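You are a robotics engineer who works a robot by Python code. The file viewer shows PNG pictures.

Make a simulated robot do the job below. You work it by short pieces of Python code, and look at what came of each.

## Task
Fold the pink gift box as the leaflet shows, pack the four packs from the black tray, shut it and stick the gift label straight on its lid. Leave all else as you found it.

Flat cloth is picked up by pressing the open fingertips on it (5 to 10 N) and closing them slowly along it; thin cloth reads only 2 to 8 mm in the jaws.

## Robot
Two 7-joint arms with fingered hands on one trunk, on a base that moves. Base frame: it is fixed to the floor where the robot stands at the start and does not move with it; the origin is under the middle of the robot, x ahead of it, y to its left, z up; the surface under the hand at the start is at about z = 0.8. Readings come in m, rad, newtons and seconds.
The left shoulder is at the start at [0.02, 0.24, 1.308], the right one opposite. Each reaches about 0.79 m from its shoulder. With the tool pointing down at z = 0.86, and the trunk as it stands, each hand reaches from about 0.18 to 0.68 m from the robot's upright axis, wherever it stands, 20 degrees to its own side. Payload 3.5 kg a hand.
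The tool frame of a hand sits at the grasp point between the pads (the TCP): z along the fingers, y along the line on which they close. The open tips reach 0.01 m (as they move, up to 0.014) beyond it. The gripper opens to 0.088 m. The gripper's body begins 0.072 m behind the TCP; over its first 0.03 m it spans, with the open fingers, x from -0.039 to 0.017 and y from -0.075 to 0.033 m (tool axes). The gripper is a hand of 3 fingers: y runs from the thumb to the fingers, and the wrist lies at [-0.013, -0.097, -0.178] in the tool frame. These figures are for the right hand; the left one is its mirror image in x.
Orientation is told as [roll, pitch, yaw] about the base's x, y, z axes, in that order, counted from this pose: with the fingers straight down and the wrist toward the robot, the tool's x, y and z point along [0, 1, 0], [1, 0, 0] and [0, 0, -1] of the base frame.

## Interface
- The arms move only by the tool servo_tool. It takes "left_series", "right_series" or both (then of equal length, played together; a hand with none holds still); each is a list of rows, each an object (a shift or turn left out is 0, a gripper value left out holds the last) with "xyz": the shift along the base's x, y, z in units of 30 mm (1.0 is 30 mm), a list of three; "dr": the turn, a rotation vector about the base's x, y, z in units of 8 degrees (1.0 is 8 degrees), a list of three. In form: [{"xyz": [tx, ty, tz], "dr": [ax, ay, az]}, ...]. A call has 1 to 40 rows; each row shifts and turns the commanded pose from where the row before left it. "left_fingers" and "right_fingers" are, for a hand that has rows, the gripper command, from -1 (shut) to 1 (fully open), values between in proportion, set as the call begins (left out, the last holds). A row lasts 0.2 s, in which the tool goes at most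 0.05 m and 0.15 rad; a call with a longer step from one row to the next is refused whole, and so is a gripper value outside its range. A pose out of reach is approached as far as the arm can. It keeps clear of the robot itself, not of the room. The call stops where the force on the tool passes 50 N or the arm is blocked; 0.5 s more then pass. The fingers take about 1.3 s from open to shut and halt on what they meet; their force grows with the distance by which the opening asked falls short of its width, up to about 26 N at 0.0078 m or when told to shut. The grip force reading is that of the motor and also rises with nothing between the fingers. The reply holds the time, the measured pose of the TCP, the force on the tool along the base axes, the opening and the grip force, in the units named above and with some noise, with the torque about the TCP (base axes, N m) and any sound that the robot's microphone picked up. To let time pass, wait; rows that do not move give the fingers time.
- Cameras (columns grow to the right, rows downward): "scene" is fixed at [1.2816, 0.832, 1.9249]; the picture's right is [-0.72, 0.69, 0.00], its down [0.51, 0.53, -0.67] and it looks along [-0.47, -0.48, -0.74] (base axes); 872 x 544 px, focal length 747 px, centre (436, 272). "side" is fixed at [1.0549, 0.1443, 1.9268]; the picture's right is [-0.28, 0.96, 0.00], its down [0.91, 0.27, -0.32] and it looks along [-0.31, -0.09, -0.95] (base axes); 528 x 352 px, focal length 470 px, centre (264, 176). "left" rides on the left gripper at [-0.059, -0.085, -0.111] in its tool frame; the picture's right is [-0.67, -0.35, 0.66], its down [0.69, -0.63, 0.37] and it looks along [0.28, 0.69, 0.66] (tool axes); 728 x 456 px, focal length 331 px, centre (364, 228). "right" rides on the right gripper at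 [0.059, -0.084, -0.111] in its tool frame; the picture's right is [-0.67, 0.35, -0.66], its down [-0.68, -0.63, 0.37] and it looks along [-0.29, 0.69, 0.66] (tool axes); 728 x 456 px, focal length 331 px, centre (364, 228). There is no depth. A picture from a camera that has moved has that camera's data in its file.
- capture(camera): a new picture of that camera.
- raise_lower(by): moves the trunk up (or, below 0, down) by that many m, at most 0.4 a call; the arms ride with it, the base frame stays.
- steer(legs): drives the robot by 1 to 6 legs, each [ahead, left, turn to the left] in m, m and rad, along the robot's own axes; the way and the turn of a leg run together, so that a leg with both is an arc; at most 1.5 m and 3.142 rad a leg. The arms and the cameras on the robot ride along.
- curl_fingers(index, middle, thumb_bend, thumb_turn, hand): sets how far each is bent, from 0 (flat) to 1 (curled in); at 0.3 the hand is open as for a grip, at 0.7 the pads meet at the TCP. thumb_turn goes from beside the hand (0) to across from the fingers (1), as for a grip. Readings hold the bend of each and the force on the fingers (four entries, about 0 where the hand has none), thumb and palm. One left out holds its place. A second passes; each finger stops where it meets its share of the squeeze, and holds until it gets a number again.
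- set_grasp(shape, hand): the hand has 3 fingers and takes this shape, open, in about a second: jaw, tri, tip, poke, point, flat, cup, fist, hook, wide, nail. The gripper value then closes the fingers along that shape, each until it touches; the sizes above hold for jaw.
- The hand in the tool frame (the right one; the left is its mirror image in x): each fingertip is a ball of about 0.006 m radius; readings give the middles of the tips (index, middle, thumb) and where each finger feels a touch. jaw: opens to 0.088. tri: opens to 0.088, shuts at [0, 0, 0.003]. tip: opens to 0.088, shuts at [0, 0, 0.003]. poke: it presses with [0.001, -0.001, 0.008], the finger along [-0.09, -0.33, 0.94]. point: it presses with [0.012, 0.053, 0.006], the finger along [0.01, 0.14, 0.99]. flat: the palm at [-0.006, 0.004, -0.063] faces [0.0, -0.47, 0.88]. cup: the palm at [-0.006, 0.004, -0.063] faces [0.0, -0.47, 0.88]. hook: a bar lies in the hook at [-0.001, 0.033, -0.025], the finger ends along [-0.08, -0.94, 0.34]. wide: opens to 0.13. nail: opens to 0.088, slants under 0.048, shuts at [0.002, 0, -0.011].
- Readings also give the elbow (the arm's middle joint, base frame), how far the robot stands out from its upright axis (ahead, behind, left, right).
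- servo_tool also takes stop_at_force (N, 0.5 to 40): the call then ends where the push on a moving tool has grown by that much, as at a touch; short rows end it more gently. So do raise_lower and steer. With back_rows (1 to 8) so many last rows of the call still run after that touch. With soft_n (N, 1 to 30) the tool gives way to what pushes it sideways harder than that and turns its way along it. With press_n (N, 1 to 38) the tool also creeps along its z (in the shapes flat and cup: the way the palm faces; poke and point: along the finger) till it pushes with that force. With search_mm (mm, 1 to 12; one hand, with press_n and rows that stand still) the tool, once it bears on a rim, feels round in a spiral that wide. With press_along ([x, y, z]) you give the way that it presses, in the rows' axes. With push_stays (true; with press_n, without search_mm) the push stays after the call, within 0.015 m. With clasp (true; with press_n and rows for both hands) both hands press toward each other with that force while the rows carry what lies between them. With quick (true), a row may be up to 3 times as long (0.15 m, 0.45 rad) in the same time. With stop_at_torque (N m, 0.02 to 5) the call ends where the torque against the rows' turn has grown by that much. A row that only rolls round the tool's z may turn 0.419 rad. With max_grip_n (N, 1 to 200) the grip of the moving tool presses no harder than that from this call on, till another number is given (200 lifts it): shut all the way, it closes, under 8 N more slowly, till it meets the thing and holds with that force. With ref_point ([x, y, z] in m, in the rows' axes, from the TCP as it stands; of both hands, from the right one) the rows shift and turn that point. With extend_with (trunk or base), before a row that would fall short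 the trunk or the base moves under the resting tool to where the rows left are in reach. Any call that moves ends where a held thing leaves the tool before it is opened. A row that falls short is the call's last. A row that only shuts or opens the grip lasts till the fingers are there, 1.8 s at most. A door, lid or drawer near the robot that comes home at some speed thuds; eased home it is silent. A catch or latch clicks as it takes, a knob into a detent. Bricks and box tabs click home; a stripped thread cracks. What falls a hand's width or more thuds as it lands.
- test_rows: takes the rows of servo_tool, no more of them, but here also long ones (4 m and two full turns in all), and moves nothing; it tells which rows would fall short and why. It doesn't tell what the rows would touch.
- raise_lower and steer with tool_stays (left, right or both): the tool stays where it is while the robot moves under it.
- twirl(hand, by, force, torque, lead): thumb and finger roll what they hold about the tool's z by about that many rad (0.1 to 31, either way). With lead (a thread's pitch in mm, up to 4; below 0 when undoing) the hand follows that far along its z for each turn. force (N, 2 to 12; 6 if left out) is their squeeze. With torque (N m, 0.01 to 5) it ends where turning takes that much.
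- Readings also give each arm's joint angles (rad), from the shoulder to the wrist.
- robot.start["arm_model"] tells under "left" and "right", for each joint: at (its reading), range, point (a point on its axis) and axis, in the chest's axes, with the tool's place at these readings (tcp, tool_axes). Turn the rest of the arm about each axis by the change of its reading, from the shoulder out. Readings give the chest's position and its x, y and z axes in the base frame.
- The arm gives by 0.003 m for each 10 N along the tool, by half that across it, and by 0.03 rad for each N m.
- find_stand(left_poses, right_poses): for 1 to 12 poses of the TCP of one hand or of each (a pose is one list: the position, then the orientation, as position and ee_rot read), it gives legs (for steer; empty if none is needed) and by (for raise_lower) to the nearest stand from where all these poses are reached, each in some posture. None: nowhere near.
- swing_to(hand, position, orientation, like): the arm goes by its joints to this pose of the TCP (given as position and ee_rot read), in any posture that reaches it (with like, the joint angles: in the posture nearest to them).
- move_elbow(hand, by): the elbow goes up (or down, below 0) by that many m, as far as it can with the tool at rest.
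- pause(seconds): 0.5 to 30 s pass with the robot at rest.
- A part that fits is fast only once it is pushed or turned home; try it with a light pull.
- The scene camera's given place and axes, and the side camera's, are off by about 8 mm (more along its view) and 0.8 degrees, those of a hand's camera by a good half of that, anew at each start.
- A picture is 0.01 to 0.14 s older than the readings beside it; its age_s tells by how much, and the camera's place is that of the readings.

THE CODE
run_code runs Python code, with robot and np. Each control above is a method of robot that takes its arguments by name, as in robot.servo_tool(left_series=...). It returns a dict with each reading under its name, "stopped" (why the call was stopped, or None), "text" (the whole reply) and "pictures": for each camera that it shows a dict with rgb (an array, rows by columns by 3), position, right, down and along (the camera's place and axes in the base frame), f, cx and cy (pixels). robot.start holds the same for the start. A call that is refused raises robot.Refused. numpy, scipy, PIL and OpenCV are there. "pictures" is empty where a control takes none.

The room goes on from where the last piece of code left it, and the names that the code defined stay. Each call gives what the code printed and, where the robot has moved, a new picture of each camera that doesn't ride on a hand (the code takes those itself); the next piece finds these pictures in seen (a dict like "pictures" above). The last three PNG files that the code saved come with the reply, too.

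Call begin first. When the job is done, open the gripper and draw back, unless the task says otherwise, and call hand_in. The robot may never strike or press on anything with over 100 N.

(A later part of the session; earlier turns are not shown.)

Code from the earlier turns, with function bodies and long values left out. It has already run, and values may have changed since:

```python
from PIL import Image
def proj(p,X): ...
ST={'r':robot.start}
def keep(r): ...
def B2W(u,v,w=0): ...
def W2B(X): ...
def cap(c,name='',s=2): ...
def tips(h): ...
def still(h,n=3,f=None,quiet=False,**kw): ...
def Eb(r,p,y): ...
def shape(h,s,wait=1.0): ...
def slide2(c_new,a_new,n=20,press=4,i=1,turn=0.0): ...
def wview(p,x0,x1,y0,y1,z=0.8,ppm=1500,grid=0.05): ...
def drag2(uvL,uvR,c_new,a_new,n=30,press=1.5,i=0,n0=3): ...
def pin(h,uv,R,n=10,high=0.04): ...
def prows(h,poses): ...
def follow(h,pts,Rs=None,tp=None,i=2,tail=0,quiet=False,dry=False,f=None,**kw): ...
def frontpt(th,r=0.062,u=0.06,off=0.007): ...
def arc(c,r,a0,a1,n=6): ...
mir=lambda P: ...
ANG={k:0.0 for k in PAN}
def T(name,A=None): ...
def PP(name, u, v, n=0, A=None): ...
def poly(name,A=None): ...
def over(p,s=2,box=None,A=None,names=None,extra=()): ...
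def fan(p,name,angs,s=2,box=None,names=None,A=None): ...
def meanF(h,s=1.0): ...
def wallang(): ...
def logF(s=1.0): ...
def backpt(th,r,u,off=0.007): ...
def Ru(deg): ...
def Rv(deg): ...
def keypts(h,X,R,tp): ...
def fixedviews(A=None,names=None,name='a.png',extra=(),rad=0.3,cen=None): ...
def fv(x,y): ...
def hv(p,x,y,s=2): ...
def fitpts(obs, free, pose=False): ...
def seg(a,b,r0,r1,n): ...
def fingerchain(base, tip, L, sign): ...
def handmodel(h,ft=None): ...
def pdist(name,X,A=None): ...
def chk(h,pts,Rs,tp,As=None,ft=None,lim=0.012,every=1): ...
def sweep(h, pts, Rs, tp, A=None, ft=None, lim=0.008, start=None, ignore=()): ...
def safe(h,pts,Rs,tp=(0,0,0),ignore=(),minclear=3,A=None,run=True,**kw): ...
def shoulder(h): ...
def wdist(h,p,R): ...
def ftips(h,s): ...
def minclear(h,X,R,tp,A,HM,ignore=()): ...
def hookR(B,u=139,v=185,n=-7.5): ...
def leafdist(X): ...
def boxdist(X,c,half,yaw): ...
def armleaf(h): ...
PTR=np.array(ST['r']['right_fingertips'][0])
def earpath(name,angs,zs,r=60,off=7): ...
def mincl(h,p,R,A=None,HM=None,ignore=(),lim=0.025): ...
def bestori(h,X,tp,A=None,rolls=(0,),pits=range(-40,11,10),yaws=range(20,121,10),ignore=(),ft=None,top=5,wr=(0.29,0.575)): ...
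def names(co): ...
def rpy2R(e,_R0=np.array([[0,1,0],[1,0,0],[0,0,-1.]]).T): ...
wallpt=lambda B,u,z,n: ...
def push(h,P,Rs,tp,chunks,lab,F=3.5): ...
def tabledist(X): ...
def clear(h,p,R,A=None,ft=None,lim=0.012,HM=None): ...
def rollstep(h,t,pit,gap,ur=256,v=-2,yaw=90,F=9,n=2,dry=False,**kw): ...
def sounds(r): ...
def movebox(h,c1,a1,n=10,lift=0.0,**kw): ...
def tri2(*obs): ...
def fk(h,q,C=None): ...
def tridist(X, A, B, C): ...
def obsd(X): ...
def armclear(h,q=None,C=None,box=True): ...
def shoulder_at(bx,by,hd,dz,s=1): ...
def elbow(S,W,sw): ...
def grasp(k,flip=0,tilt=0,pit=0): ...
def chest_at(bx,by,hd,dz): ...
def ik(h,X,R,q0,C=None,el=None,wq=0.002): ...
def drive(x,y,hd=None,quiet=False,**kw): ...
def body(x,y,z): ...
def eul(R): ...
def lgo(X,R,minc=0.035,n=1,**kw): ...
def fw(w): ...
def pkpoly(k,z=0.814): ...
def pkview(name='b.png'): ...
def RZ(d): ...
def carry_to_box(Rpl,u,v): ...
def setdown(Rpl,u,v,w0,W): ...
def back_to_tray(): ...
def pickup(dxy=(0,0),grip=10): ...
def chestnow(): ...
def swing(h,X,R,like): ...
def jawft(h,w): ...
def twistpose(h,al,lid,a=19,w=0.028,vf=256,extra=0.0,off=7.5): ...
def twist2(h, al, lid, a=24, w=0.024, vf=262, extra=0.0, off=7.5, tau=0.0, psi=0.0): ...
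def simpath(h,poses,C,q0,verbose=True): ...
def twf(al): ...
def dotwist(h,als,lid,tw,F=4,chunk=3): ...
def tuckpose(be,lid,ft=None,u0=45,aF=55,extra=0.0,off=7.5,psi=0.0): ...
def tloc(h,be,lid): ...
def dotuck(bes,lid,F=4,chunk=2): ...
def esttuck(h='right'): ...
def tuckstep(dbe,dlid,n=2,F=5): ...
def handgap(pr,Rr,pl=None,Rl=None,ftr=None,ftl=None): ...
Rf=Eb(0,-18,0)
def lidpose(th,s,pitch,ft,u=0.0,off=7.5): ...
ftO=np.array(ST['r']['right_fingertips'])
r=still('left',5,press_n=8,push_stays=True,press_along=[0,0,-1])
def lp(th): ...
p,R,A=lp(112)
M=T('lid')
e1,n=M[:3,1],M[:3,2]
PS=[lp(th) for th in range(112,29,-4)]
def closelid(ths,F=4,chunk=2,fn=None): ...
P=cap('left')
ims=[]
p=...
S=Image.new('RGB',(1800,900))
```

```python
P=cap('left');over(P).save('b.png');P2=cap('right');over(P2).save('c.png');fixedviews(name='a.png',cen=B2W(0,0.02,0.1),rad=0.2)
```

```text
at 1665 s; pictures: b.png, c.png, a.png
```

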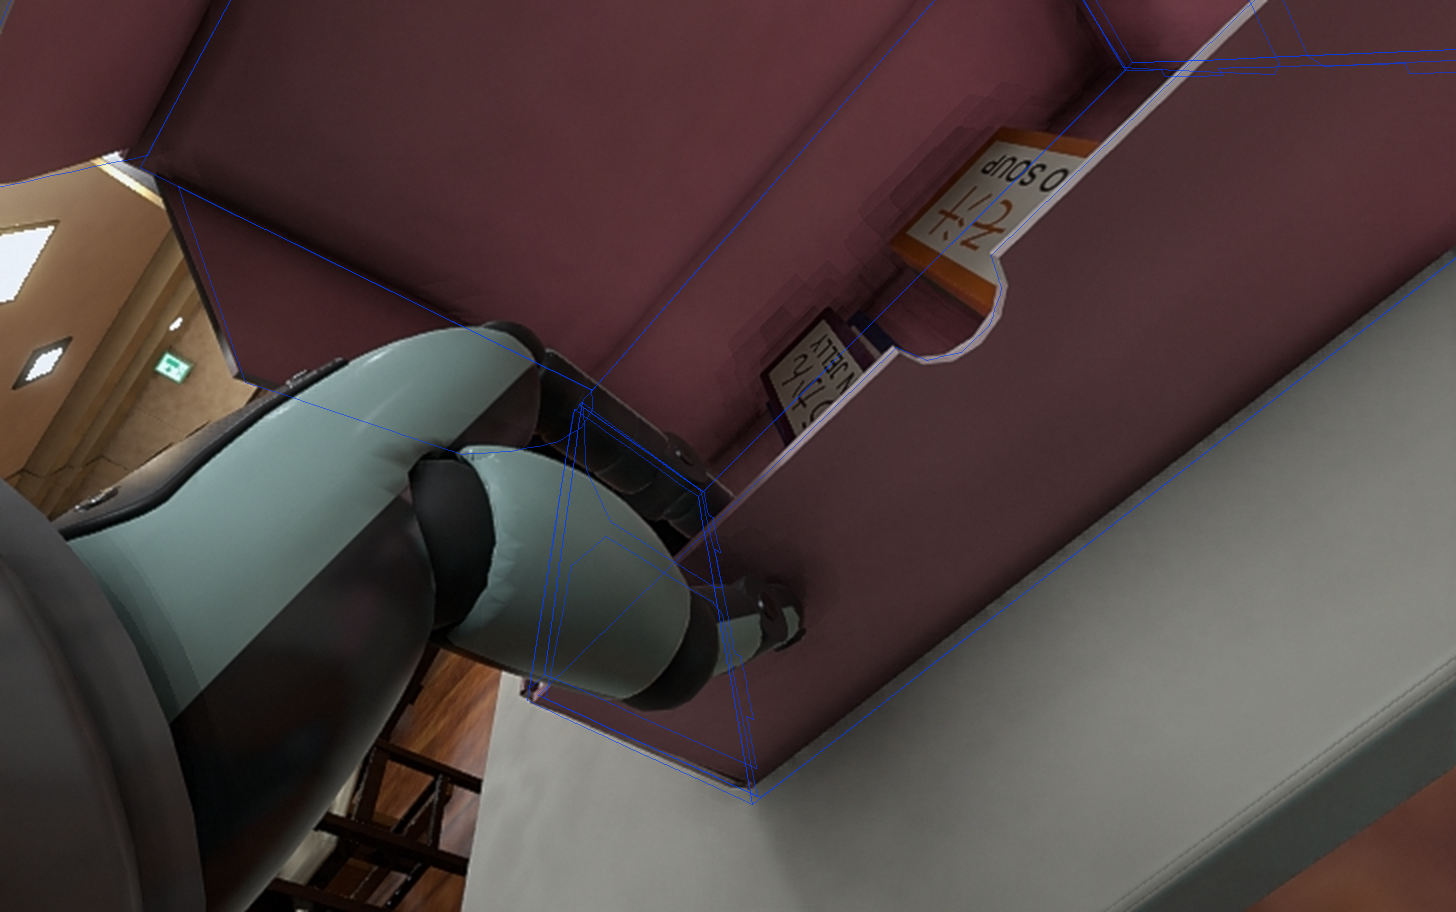

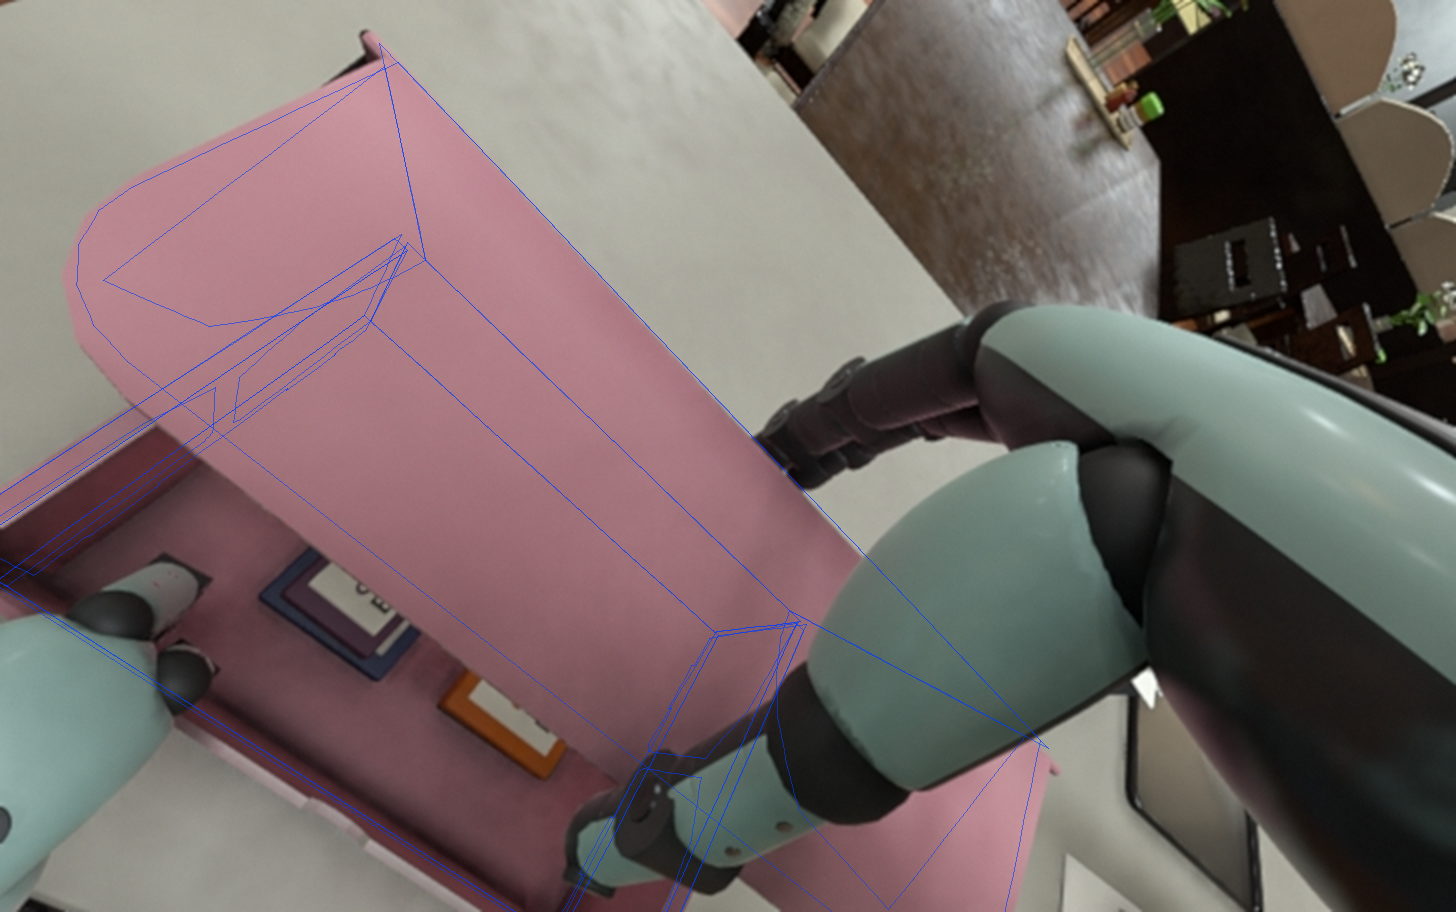

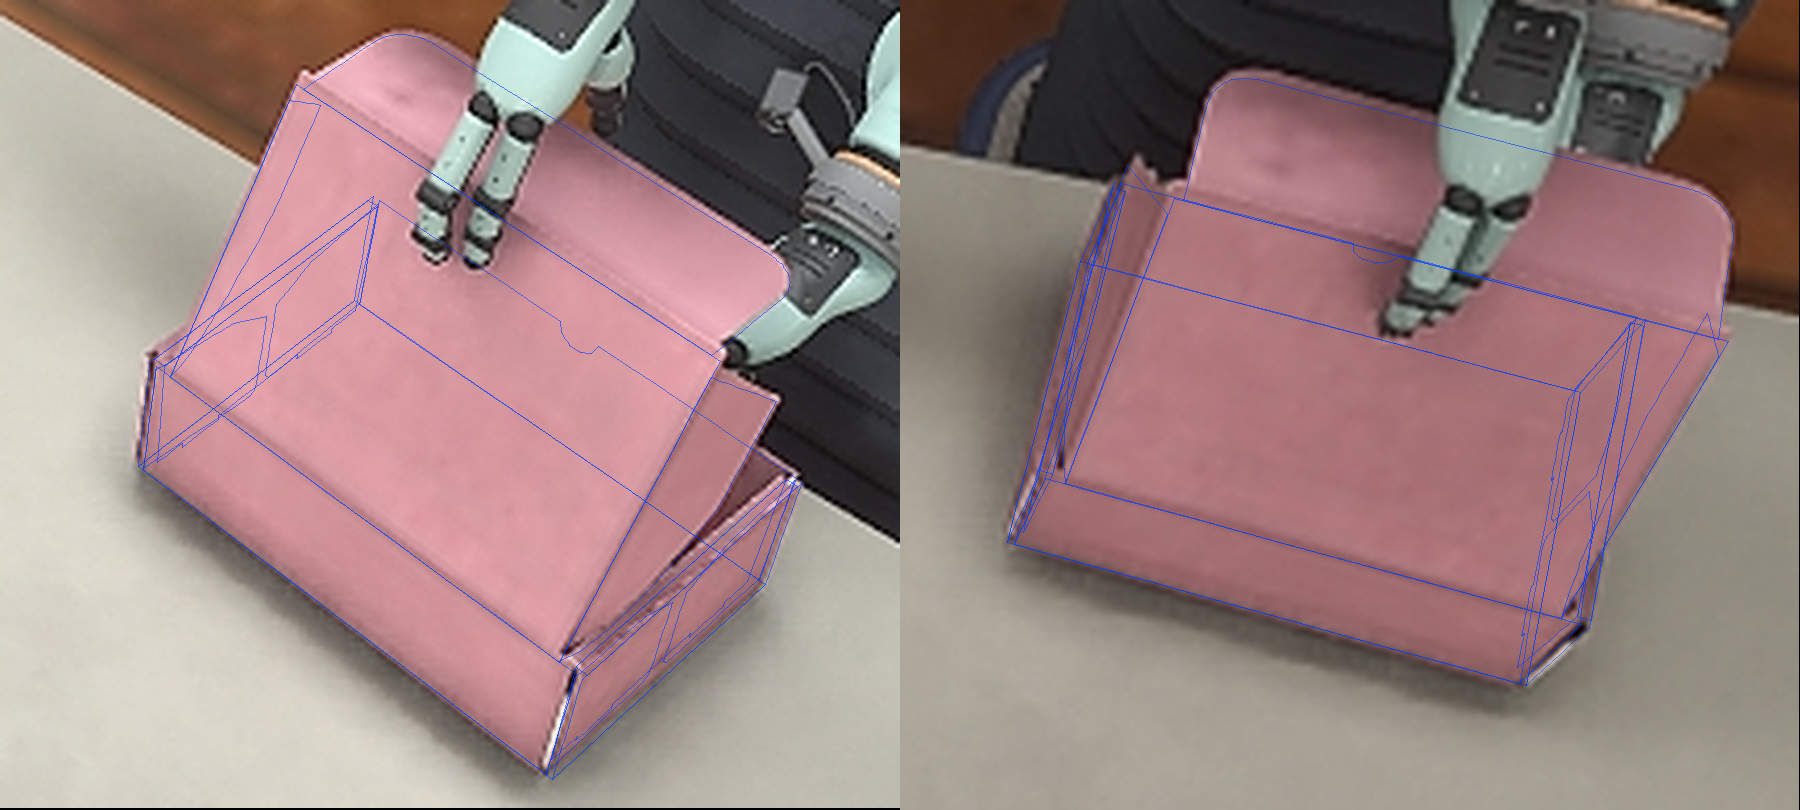

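```python
closelid([70,74,78,82,86,90,94,98,102,106],F=6,chunk=2)
p,R,A=lp(106);n=T('lid',A)[:3,2]
follow('right',[p-n*0.006+[0,0,0.03],p+[0,0,0.11]],[R,Eb(0,15,0)],tp=(0,0,0),stop_at_force=3)
ANG['lid']=-5
P=cap('left');over(P).save('b.png');fixedviews(name='a.png',cen=B2W(0,0.02,0.1),rad=0.22)
```

```text
74 est 70.9 s 134 [1.1, -0.4, -0.7] [0.7, 0.1, 0.0, 0.1, 0.0, 0.1] left [-0.9, 0.0, 7.7] None False []
82 est 81.4 s 136 [0.3, 0.0, 0.4] [0.1, 0.0, 0.1, 0.0, 0.0, 0.1] left [-0.3, 0.0, 8.2] None False []
90 est 90.3 s 139 [-0.1, 0.0, 0.3] [0.0, 0.0, 0.0, 0.0, 0.4, 0.0] left [0.7, 0.6, 7.3] None False []
98 est 97.9 s 138 [-1.2, -1.3, 0.8] [0.0, 0.0, 0.0, 0.0, 1.3, 0.0] left [-0.1, -0.1, 8.6] None False []
106 est 107.0 s 143 [-2.0, -0.3, 0.4] [0.1, 0.0, 0.0, 0.0, 1.0, 0.1] left [0.4, -0.5, 8.1] None False []
right p [0.5167 0.3626 1.1446] e [ 0.1 15.1 -1. ] F [-0.4, -0.3, -0.4] w 0.0807 ff [0.0, 0.1, 0.1, 0.1, 0.0, 0.0]
  >> left_still pressing with: 8
  >> left_touch: [[-0.004, 0.0003, 0.0027], [0.0099, 0.0003, 0.0021], [0.0012, -0.0033, 0.0026]]
  >> stops so far: 1, the hardest at 52 N
t 1678.7 stopped None
   tips [[-1.2, 127.7, 329.4], [12.9, 127.4, 328.0], [2.4, 31.1, 356.2]]
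at 1680 s; pictures: scene, side, b.png, a.png
```

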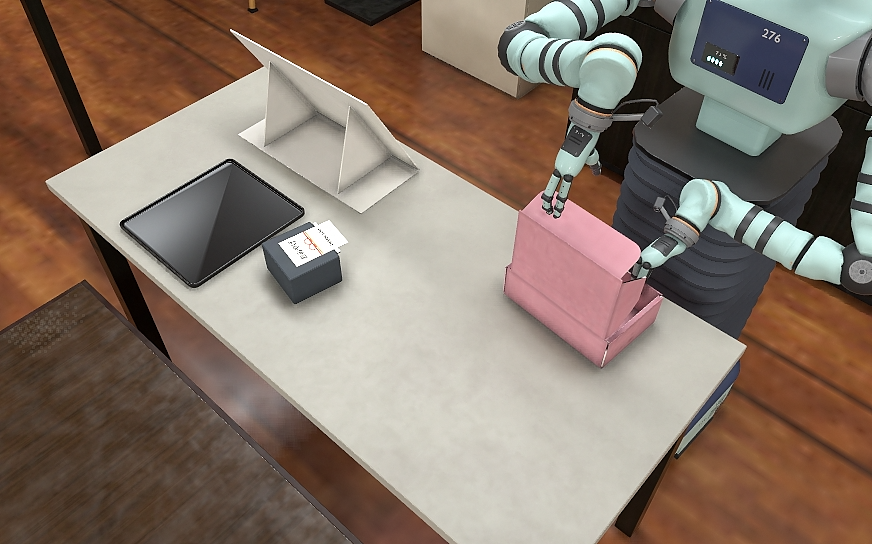

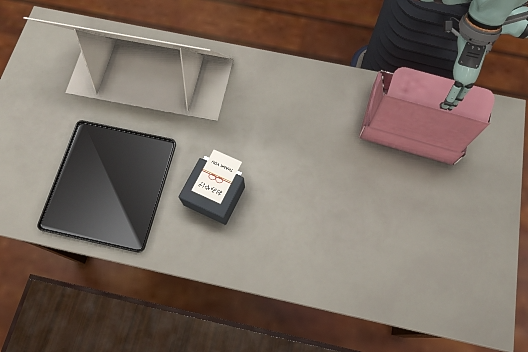

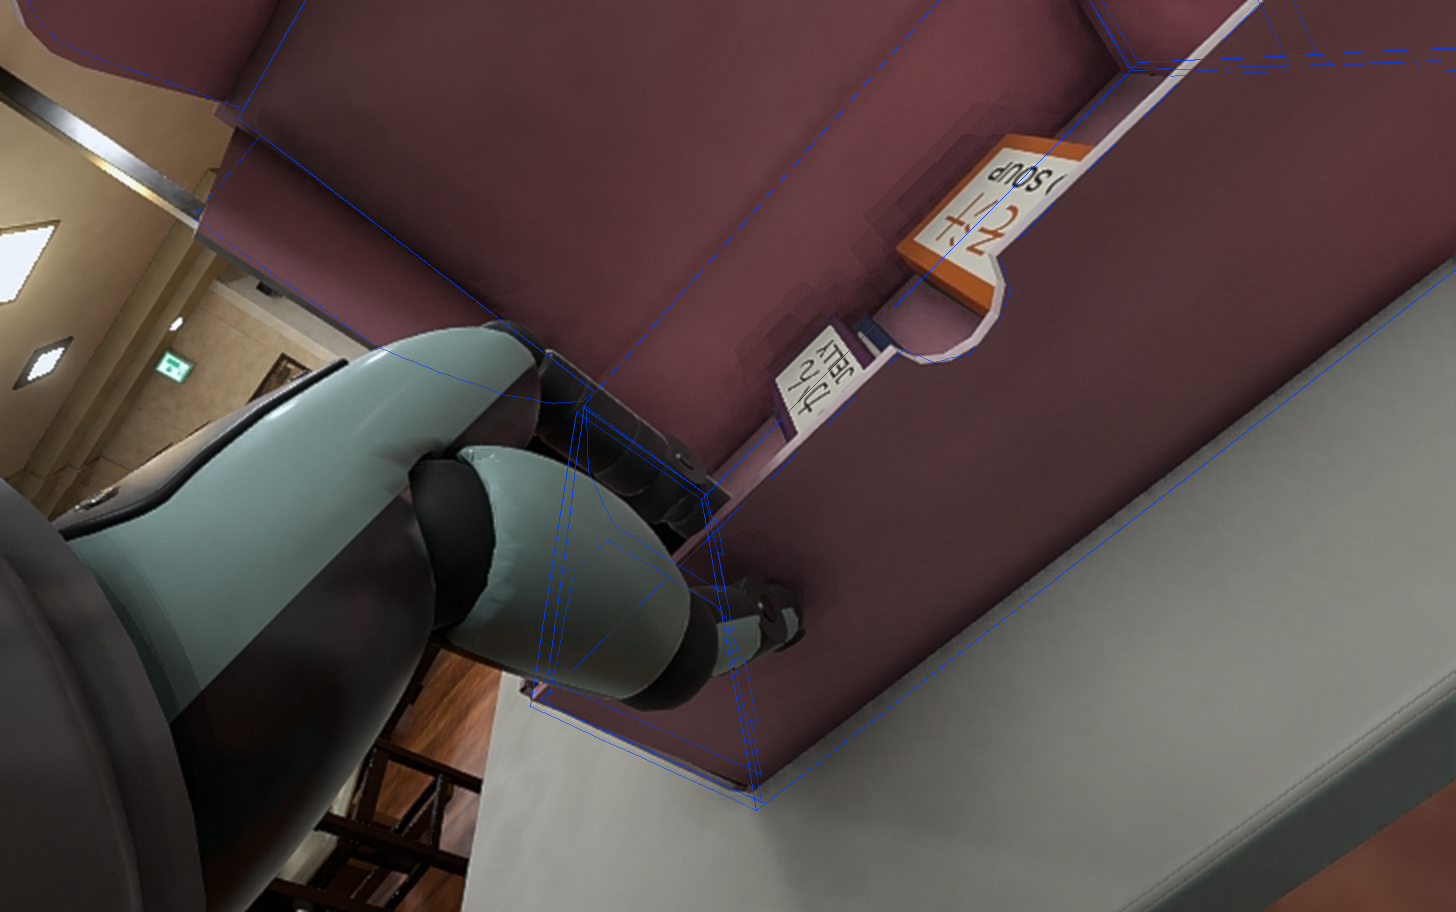

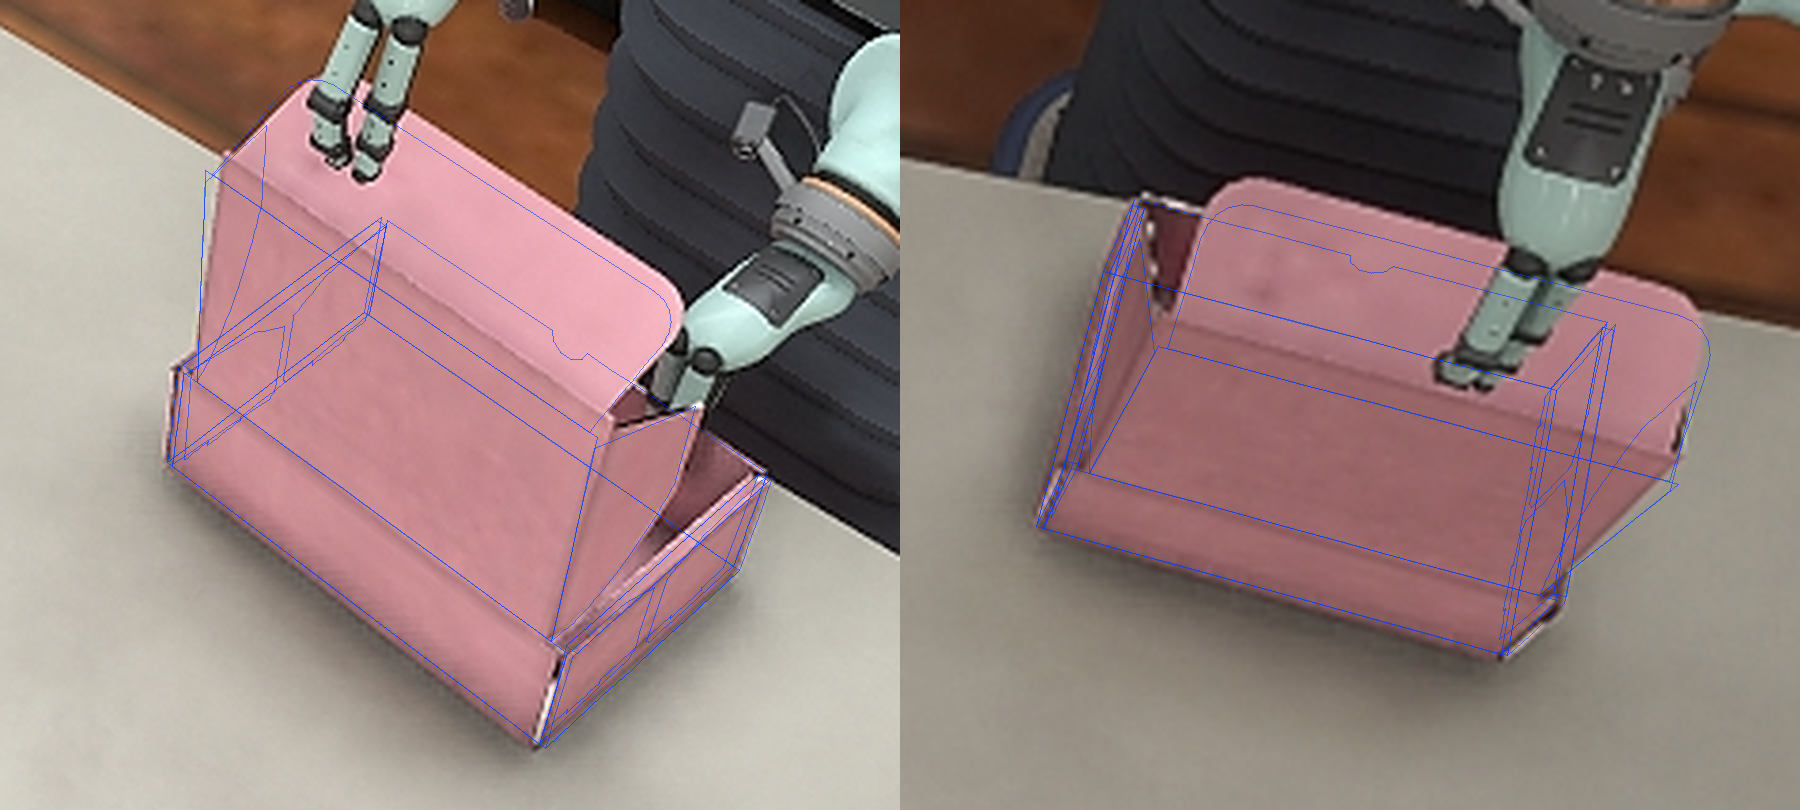

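```python
fitpts([('lid',-112,308,fv(612,416)),('lid',112,308,fv(224,152)),('lid',112,308,fv(1165,315)),('lid',-112,308,fv(1682,458)),('tuck',-104,368,fv(684,305)),('tuck',104,368,fv(1228,186)),('fL',-176.5,279,fv(704,404)),('fR',176.5,279,fv(1144,200)),('fL',-176.5,279,hv(P,196,236)),('lid',-112,308,hv(P,217,110)),
 ('base',-124.5,79.5,fv(537,748)),('base',124.5,79.5,fv(166,461)),('base',124.5,79.5,fv(1038,526)),('base',-124.5,79.5,fv(1503,657)),('F',-121,-152.5,fv(764,472))],['lid','tuck','fL','fR'],pose=True)
r=still('left',4,press_n=13,push_stays=True,press_along=[0,0,-1],quiet=True);print(r['left_wrist_force'],np.round(W2B(tips('left'))*1000,1).tolist())
safe('right',[B2W(0.20,0.06,0.33),B2W(0.22,0.0,0.26)],[Eb(0,0,20),Eb(0,-35,50)],quiet=True)
r=keep(robot.set_grasp(shape='point',hand='right'));print(r['right_fingertips'],PTR)
Rq=Eb(0,-65,65)
def flappt(h,al,a=51,vf=248,off=7.5):
    s=1 if h=='right' else -1;nm='fR' if s>0 else 'fL';return PP(nm,s*(112+a),vf,-off,{nm:al})
ftP=np.array(r['right_fingertips'])
for al in (75,100,128): print(al,clear('right',flappt('right',al)-Rq@ftP[0],Rq,{'fR':al},ftP,lim=0.02))
```

```text
{'lid': 0.3, 'tuck': 63.9, 'fL': 82.0, 'fR': 75.4} [0.4369 0.3663 0.8   ] -1.6730059526765417 res mm [-0.   1.1  1.4 -0.6 -1.1 -1.4 -1.4 -0.9  1.4 -0.2 -1.9 -2.3  0.4 -1.1 -0.5  9.  -0.7  0.1  1.4  1.6  1.3  0.   1.  -1.4 -2.2 -2.3 -0.1  0.5  1.1
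  2.1]
[0.8, -0.2, 12.2] [[-67.0, -75.6, 51.7], [-79.5, -74.5, 51.6], [-70.4, -84.3, 50.1]]
11 every row is in reach
[[0.0118, 0.0571, -0.0015], [-0.0077, -0.0067, -0.0436], [0.0161, 0.0266, -0.023]] [ 0.0117  0.0533 -0.0005]
75 ['index-fR:1']
100 ['index-fR:1']
128 ['index-fR:1']
at 1689 s; pictures: scene, side
```

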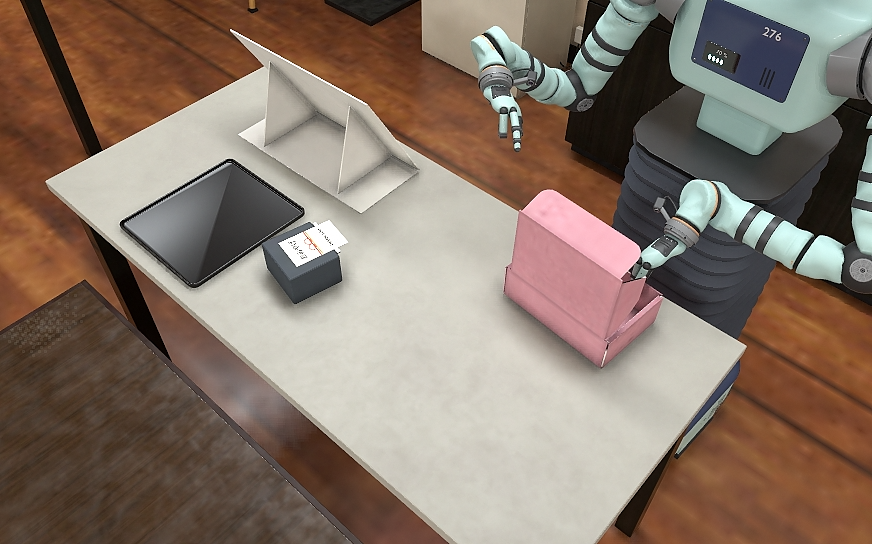

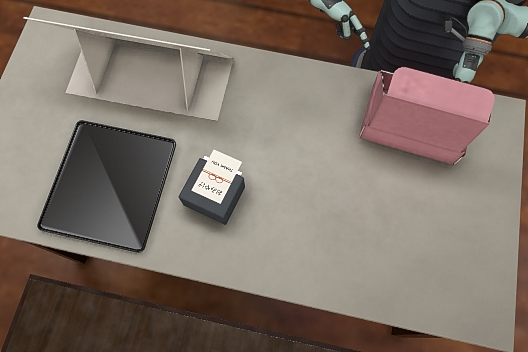

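```python
tp=np.array(ST['r']['right_fingertips'][0]);print(tp)
safe('right',[flappt('right',75,off=50)+[0,0,0.03],flappt('right',75,off=20)],[Rq,Rq],tp=tp,quiet=True)
print(armclear('right'),ST['r']['right_elbow'])
als=list(range(75,127,3));Pp=[flappt('right',a) for a in als]
assert follow('right',Pp,Rq,tp=tp,dry=True)
push('right',Pp,[Rq]*len(Pp),tp,[(0,2),(2,6),(6,10),(10,14),(14,18)],als,F=3.5)
ANG['fR']=126
P=cap('right');over(P).save('b.png');fixedviews(name='a.png',cen=B2W(0,0.02,0.1),rad=0.22)
```

```text
[ 0.0118  0.0571 -0.0015]
6 every row is in reach
(0.053, 'table') [0.1259, 0.1006, 0.9803]
18 every row is in reach
78 [131.2  29.8 169.3] [0.2 0.  1.1] [0.0, 0.0, 0.1, 0.1, 0.0, 0.0] None False
90 [119.3  25.7 167.4] [-0.3  0.   0.4] [0.0, 0.0, 0.1, 0.1, 0.0, 0.0] None False
102 [109.5  25.5 169.1] [-1.2 -1.6  0.1] [0.9, 0.0, 0.0, 0.0, 0.1, 0.1] None False
114 [ 98.3  26.9 169.6] [-0.8 -1.6 -1.1] [1.3, 0.0, 0.0, 0.0, 0.0, 0.1] None False
126 [ 88.1  32.7 168.9] [-1.  -1.4  1.1] [1.5, 0.1, 0.1, 0.0, 0.0, 0.0] None False
at 1697 s; pictures: scene, side, b.png, a.png
```

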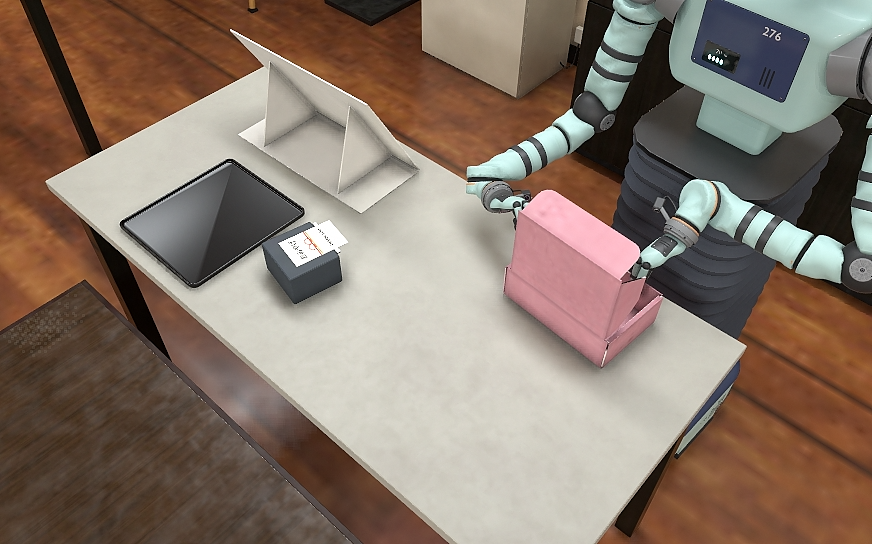

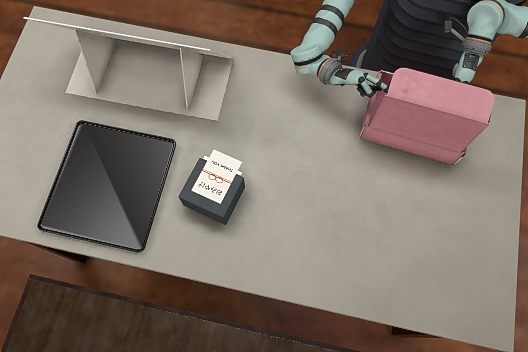

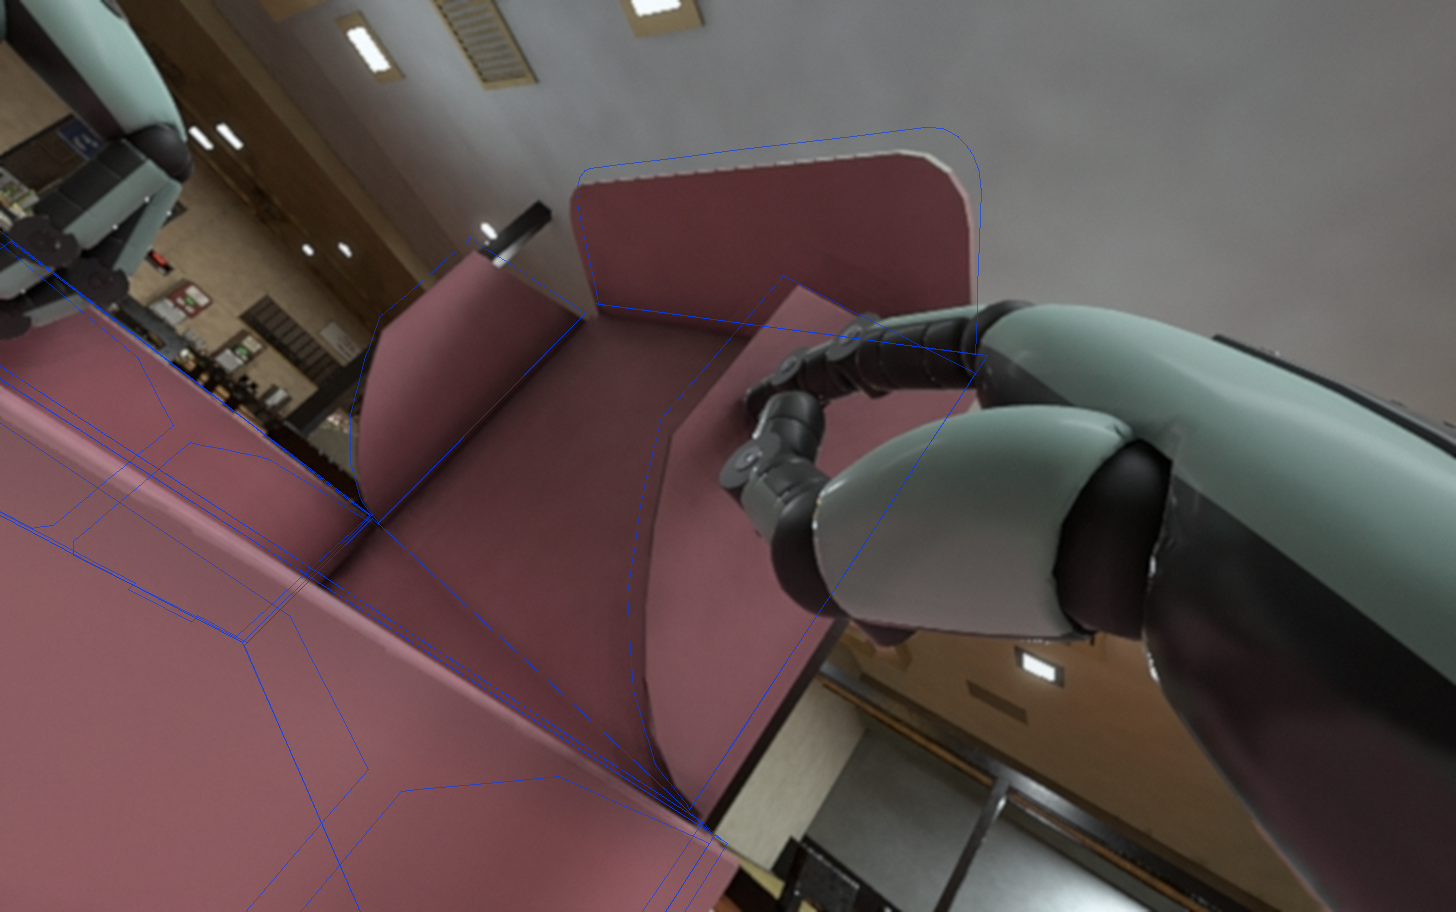

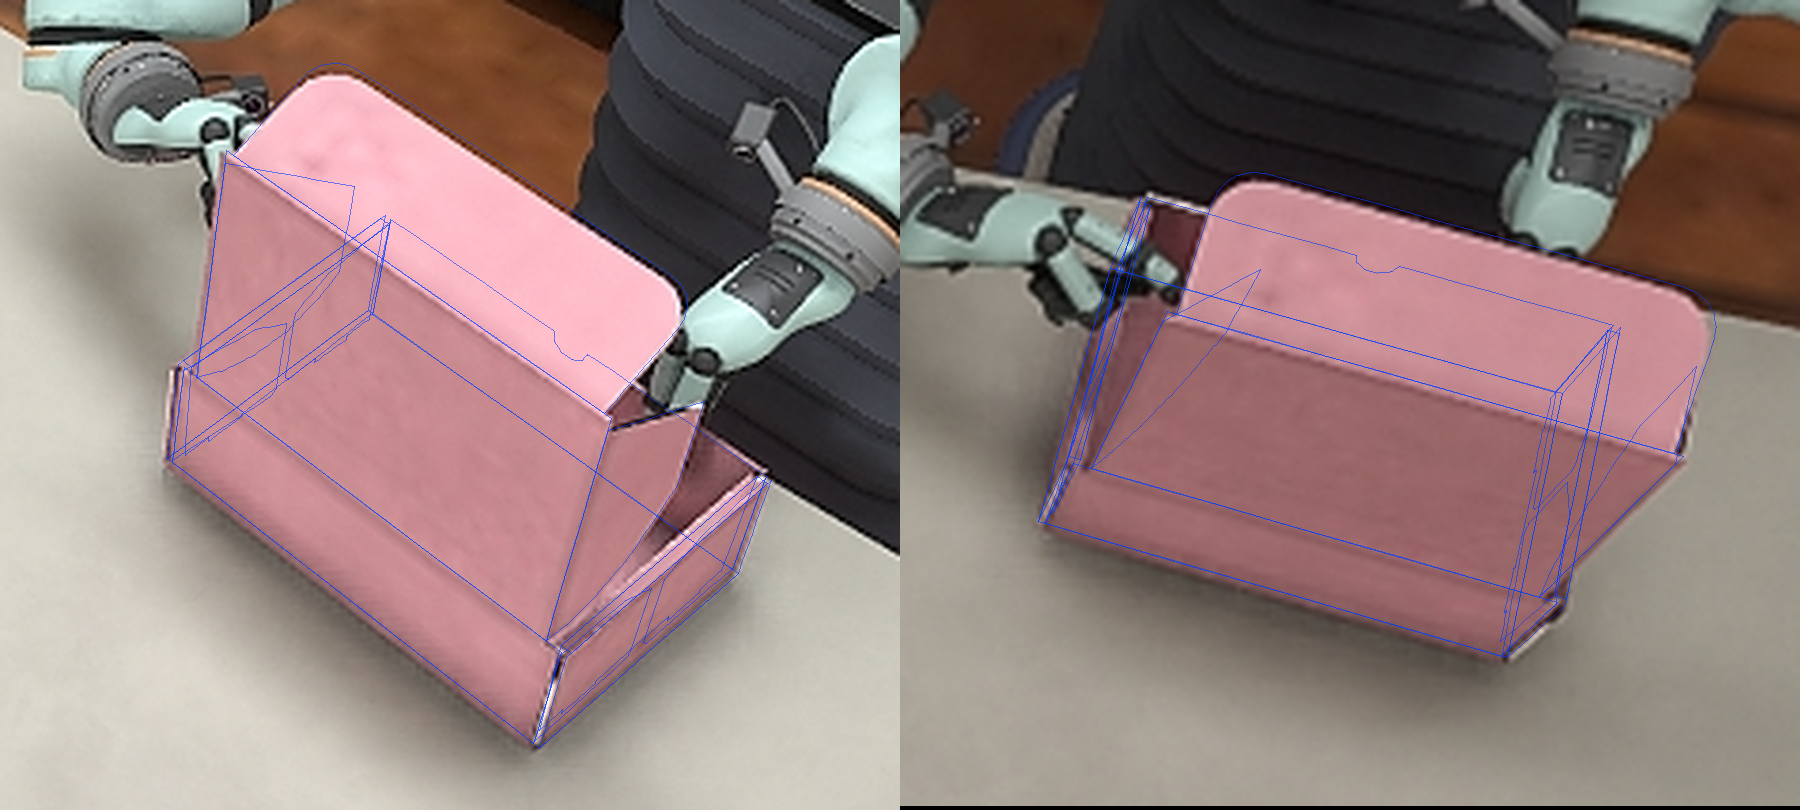

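```python
als=[120,112,104,96,88,80];Pp=[flappt('right',a) for a in als]
push('right',Pp,[Rq]*len(Pp),tp,[(k,k+1) for k in range(6)],als,F=5)
safe('right',[B2W(0.15,-0.04,0.19)],[Eb(0,-50,30)],tp=tp,quiet=True,A={'fR':88})
ANG['fR']=90
P=cap('right');over(P).save('b.png');fixedviews(name='a.png',cen=B2W(0,0.02,0.1),rad=0.22)
```

```text
120 [ 93.7  29.6 168.4] [-0.6 -0.2  0.4] [1.4, 0.1, 0.0, 0.1, 0.1, 0.0] None False
112 [ 98.2  27.2 168.5] [ 0.  -0.2 -0.5] [0.7, 0.0, 0.1, 0.0, 0.1, 0.0] None False
104 [106.1  26.4 169.6] [-0.7 -0.6  0.8] [0.7, 0.0, 0.0, 0.0, 0.0, 0.0] None False
96 [114.9  26.8 166.9] [-1.2  0.1 -0.4] [0.5, 0.0, 0.1, 0.0, 0.0, 0.0] None False
88 [120.6  27.  168.1] [0.5 1.3 0.1] [0.0, 0.0, 0.0, 0.1, 0.0, 0.0] None False
80 [129.8  29.1 170.5] [0.4 0.2 0.2] [0.0, 0.1, 0.1, 0.0, 0.0, 0.0] None False
5 every row is in reach
at 1703 s; pictures: scene, side, b.png, a.png
```

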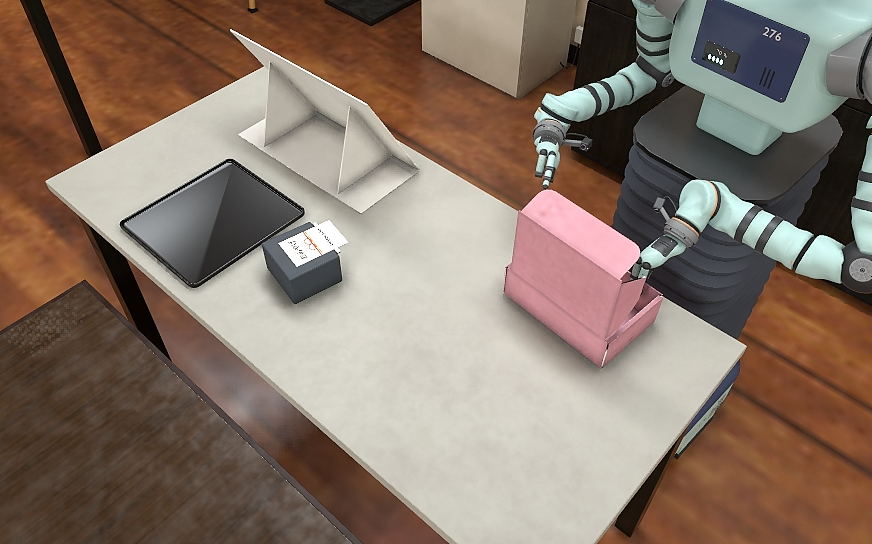

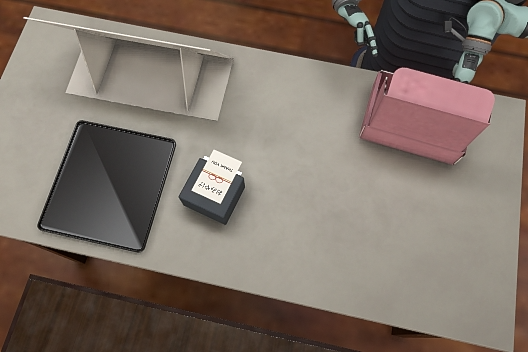

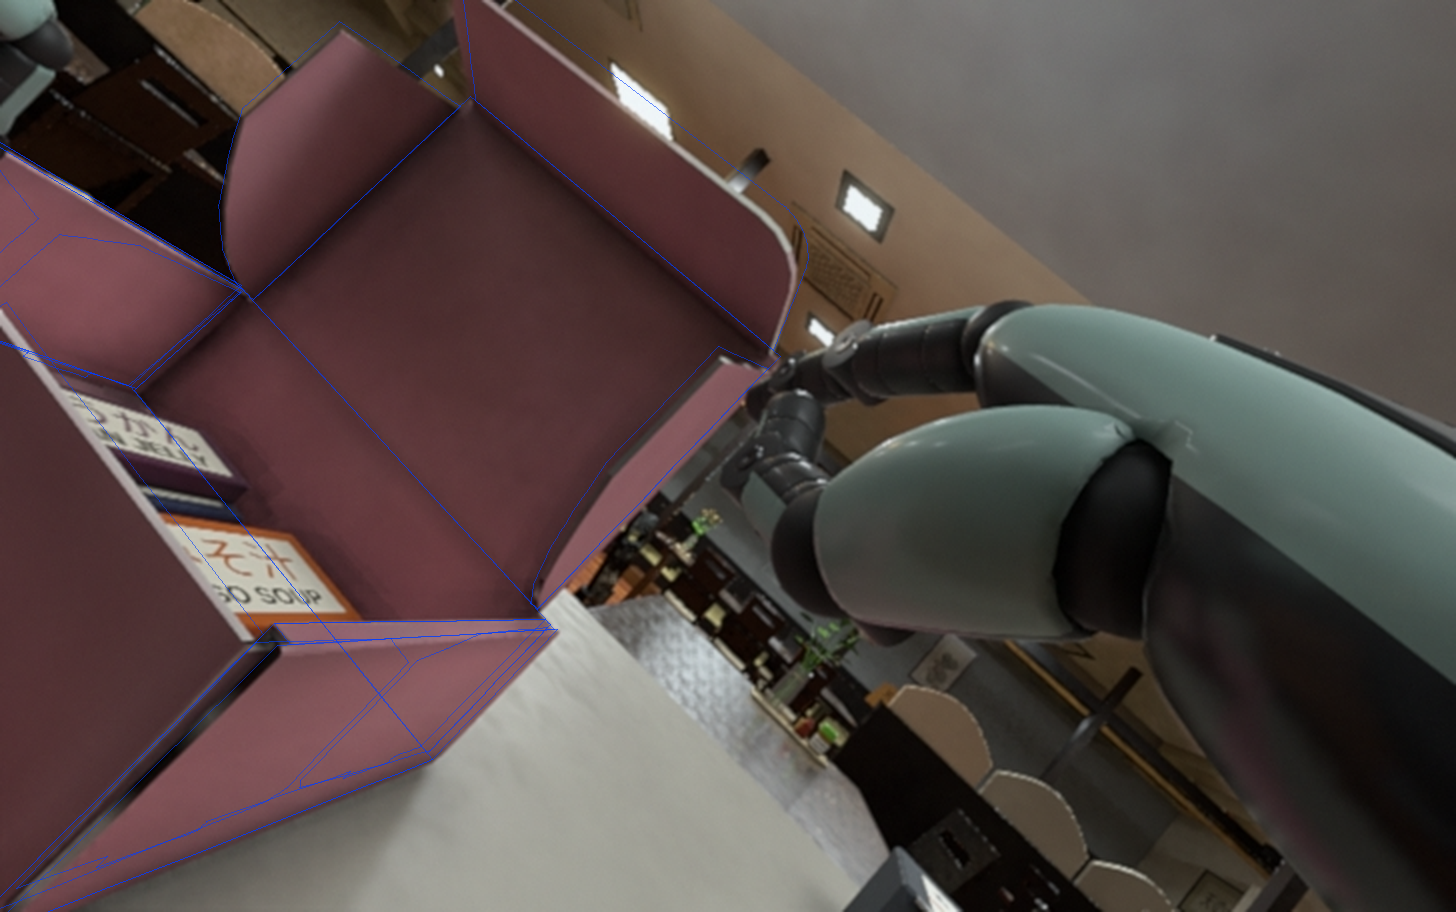

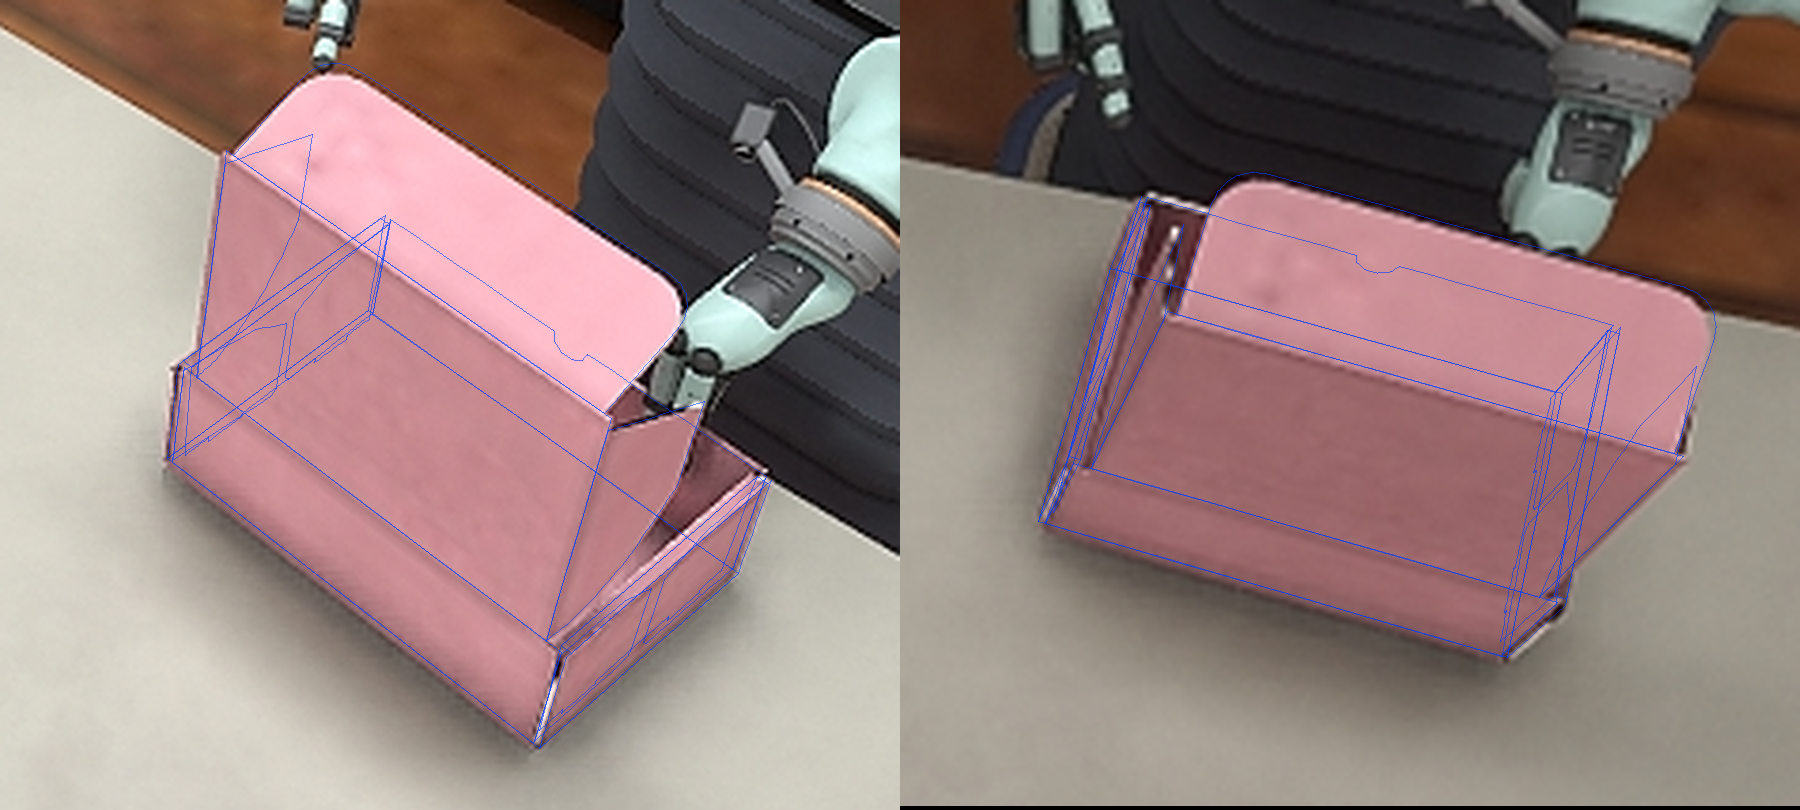

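```python
safe('right',[flappt('right',89,off=35),flappt('right',89,off=14)],[Rq,Rq],tp=tp,quiet=True)
als=list(range(91,131,3));Pp=[flappt('right',a) for a in als]
push('right',Pp,[Rq]*len(Pp),tp,[(0,5),(5,10),(10,14)],als,F=3.5)
als=[122,112,102,92,82];Pp=[flappt('right',a) for a in als]
push('right',Pp,[Rq]*len(Pp),tp,[(0,5)],als,F=5)
ANG['fR']=92
safe('right',[B2W(0.15,-0.04,0.19)],[Eb(0,-50,30)],tp=tp,quiet=True)
P=cap('right');over(P).save('b.png')
r=keep(robot.set_grasp(shape='jaw',hand='right'));r=still('right',4,f=fw(0.036),quiet=True)
Rf=Eb(0,-18,0)
print(handgap(B2W(0.075,-0.0795,0.056),Rf))
```

```text
6 every row is in reach
103 [108.7  25.9 168.3] [-0.1 -0.8  0. ] [0.6, 0.0, 0.1, 0.0, 0.1, 0.0] None False
118 [ 96.4  28.2 168.1] [ 0.1 -0.9  0.2] [1.2, 0.0, 0.0, 0.0, 0.0, 0.0] None False
130 [ 86.   33.6 171.4] [-0.3 -1.3 -0.3] [1.9, 0.1, 0.0, 0.0, 0.0, 0.0] None False
82 [123.8  27.2 166.3] [0.6 0.3 0.4] [0.0, 0.0, 0.0, 0.0, 0.0, 0.0] None False
5 every row is in reach
(-0.016, 'cam/cam')
at 1716 s; pictures: scene, side, b.png
```

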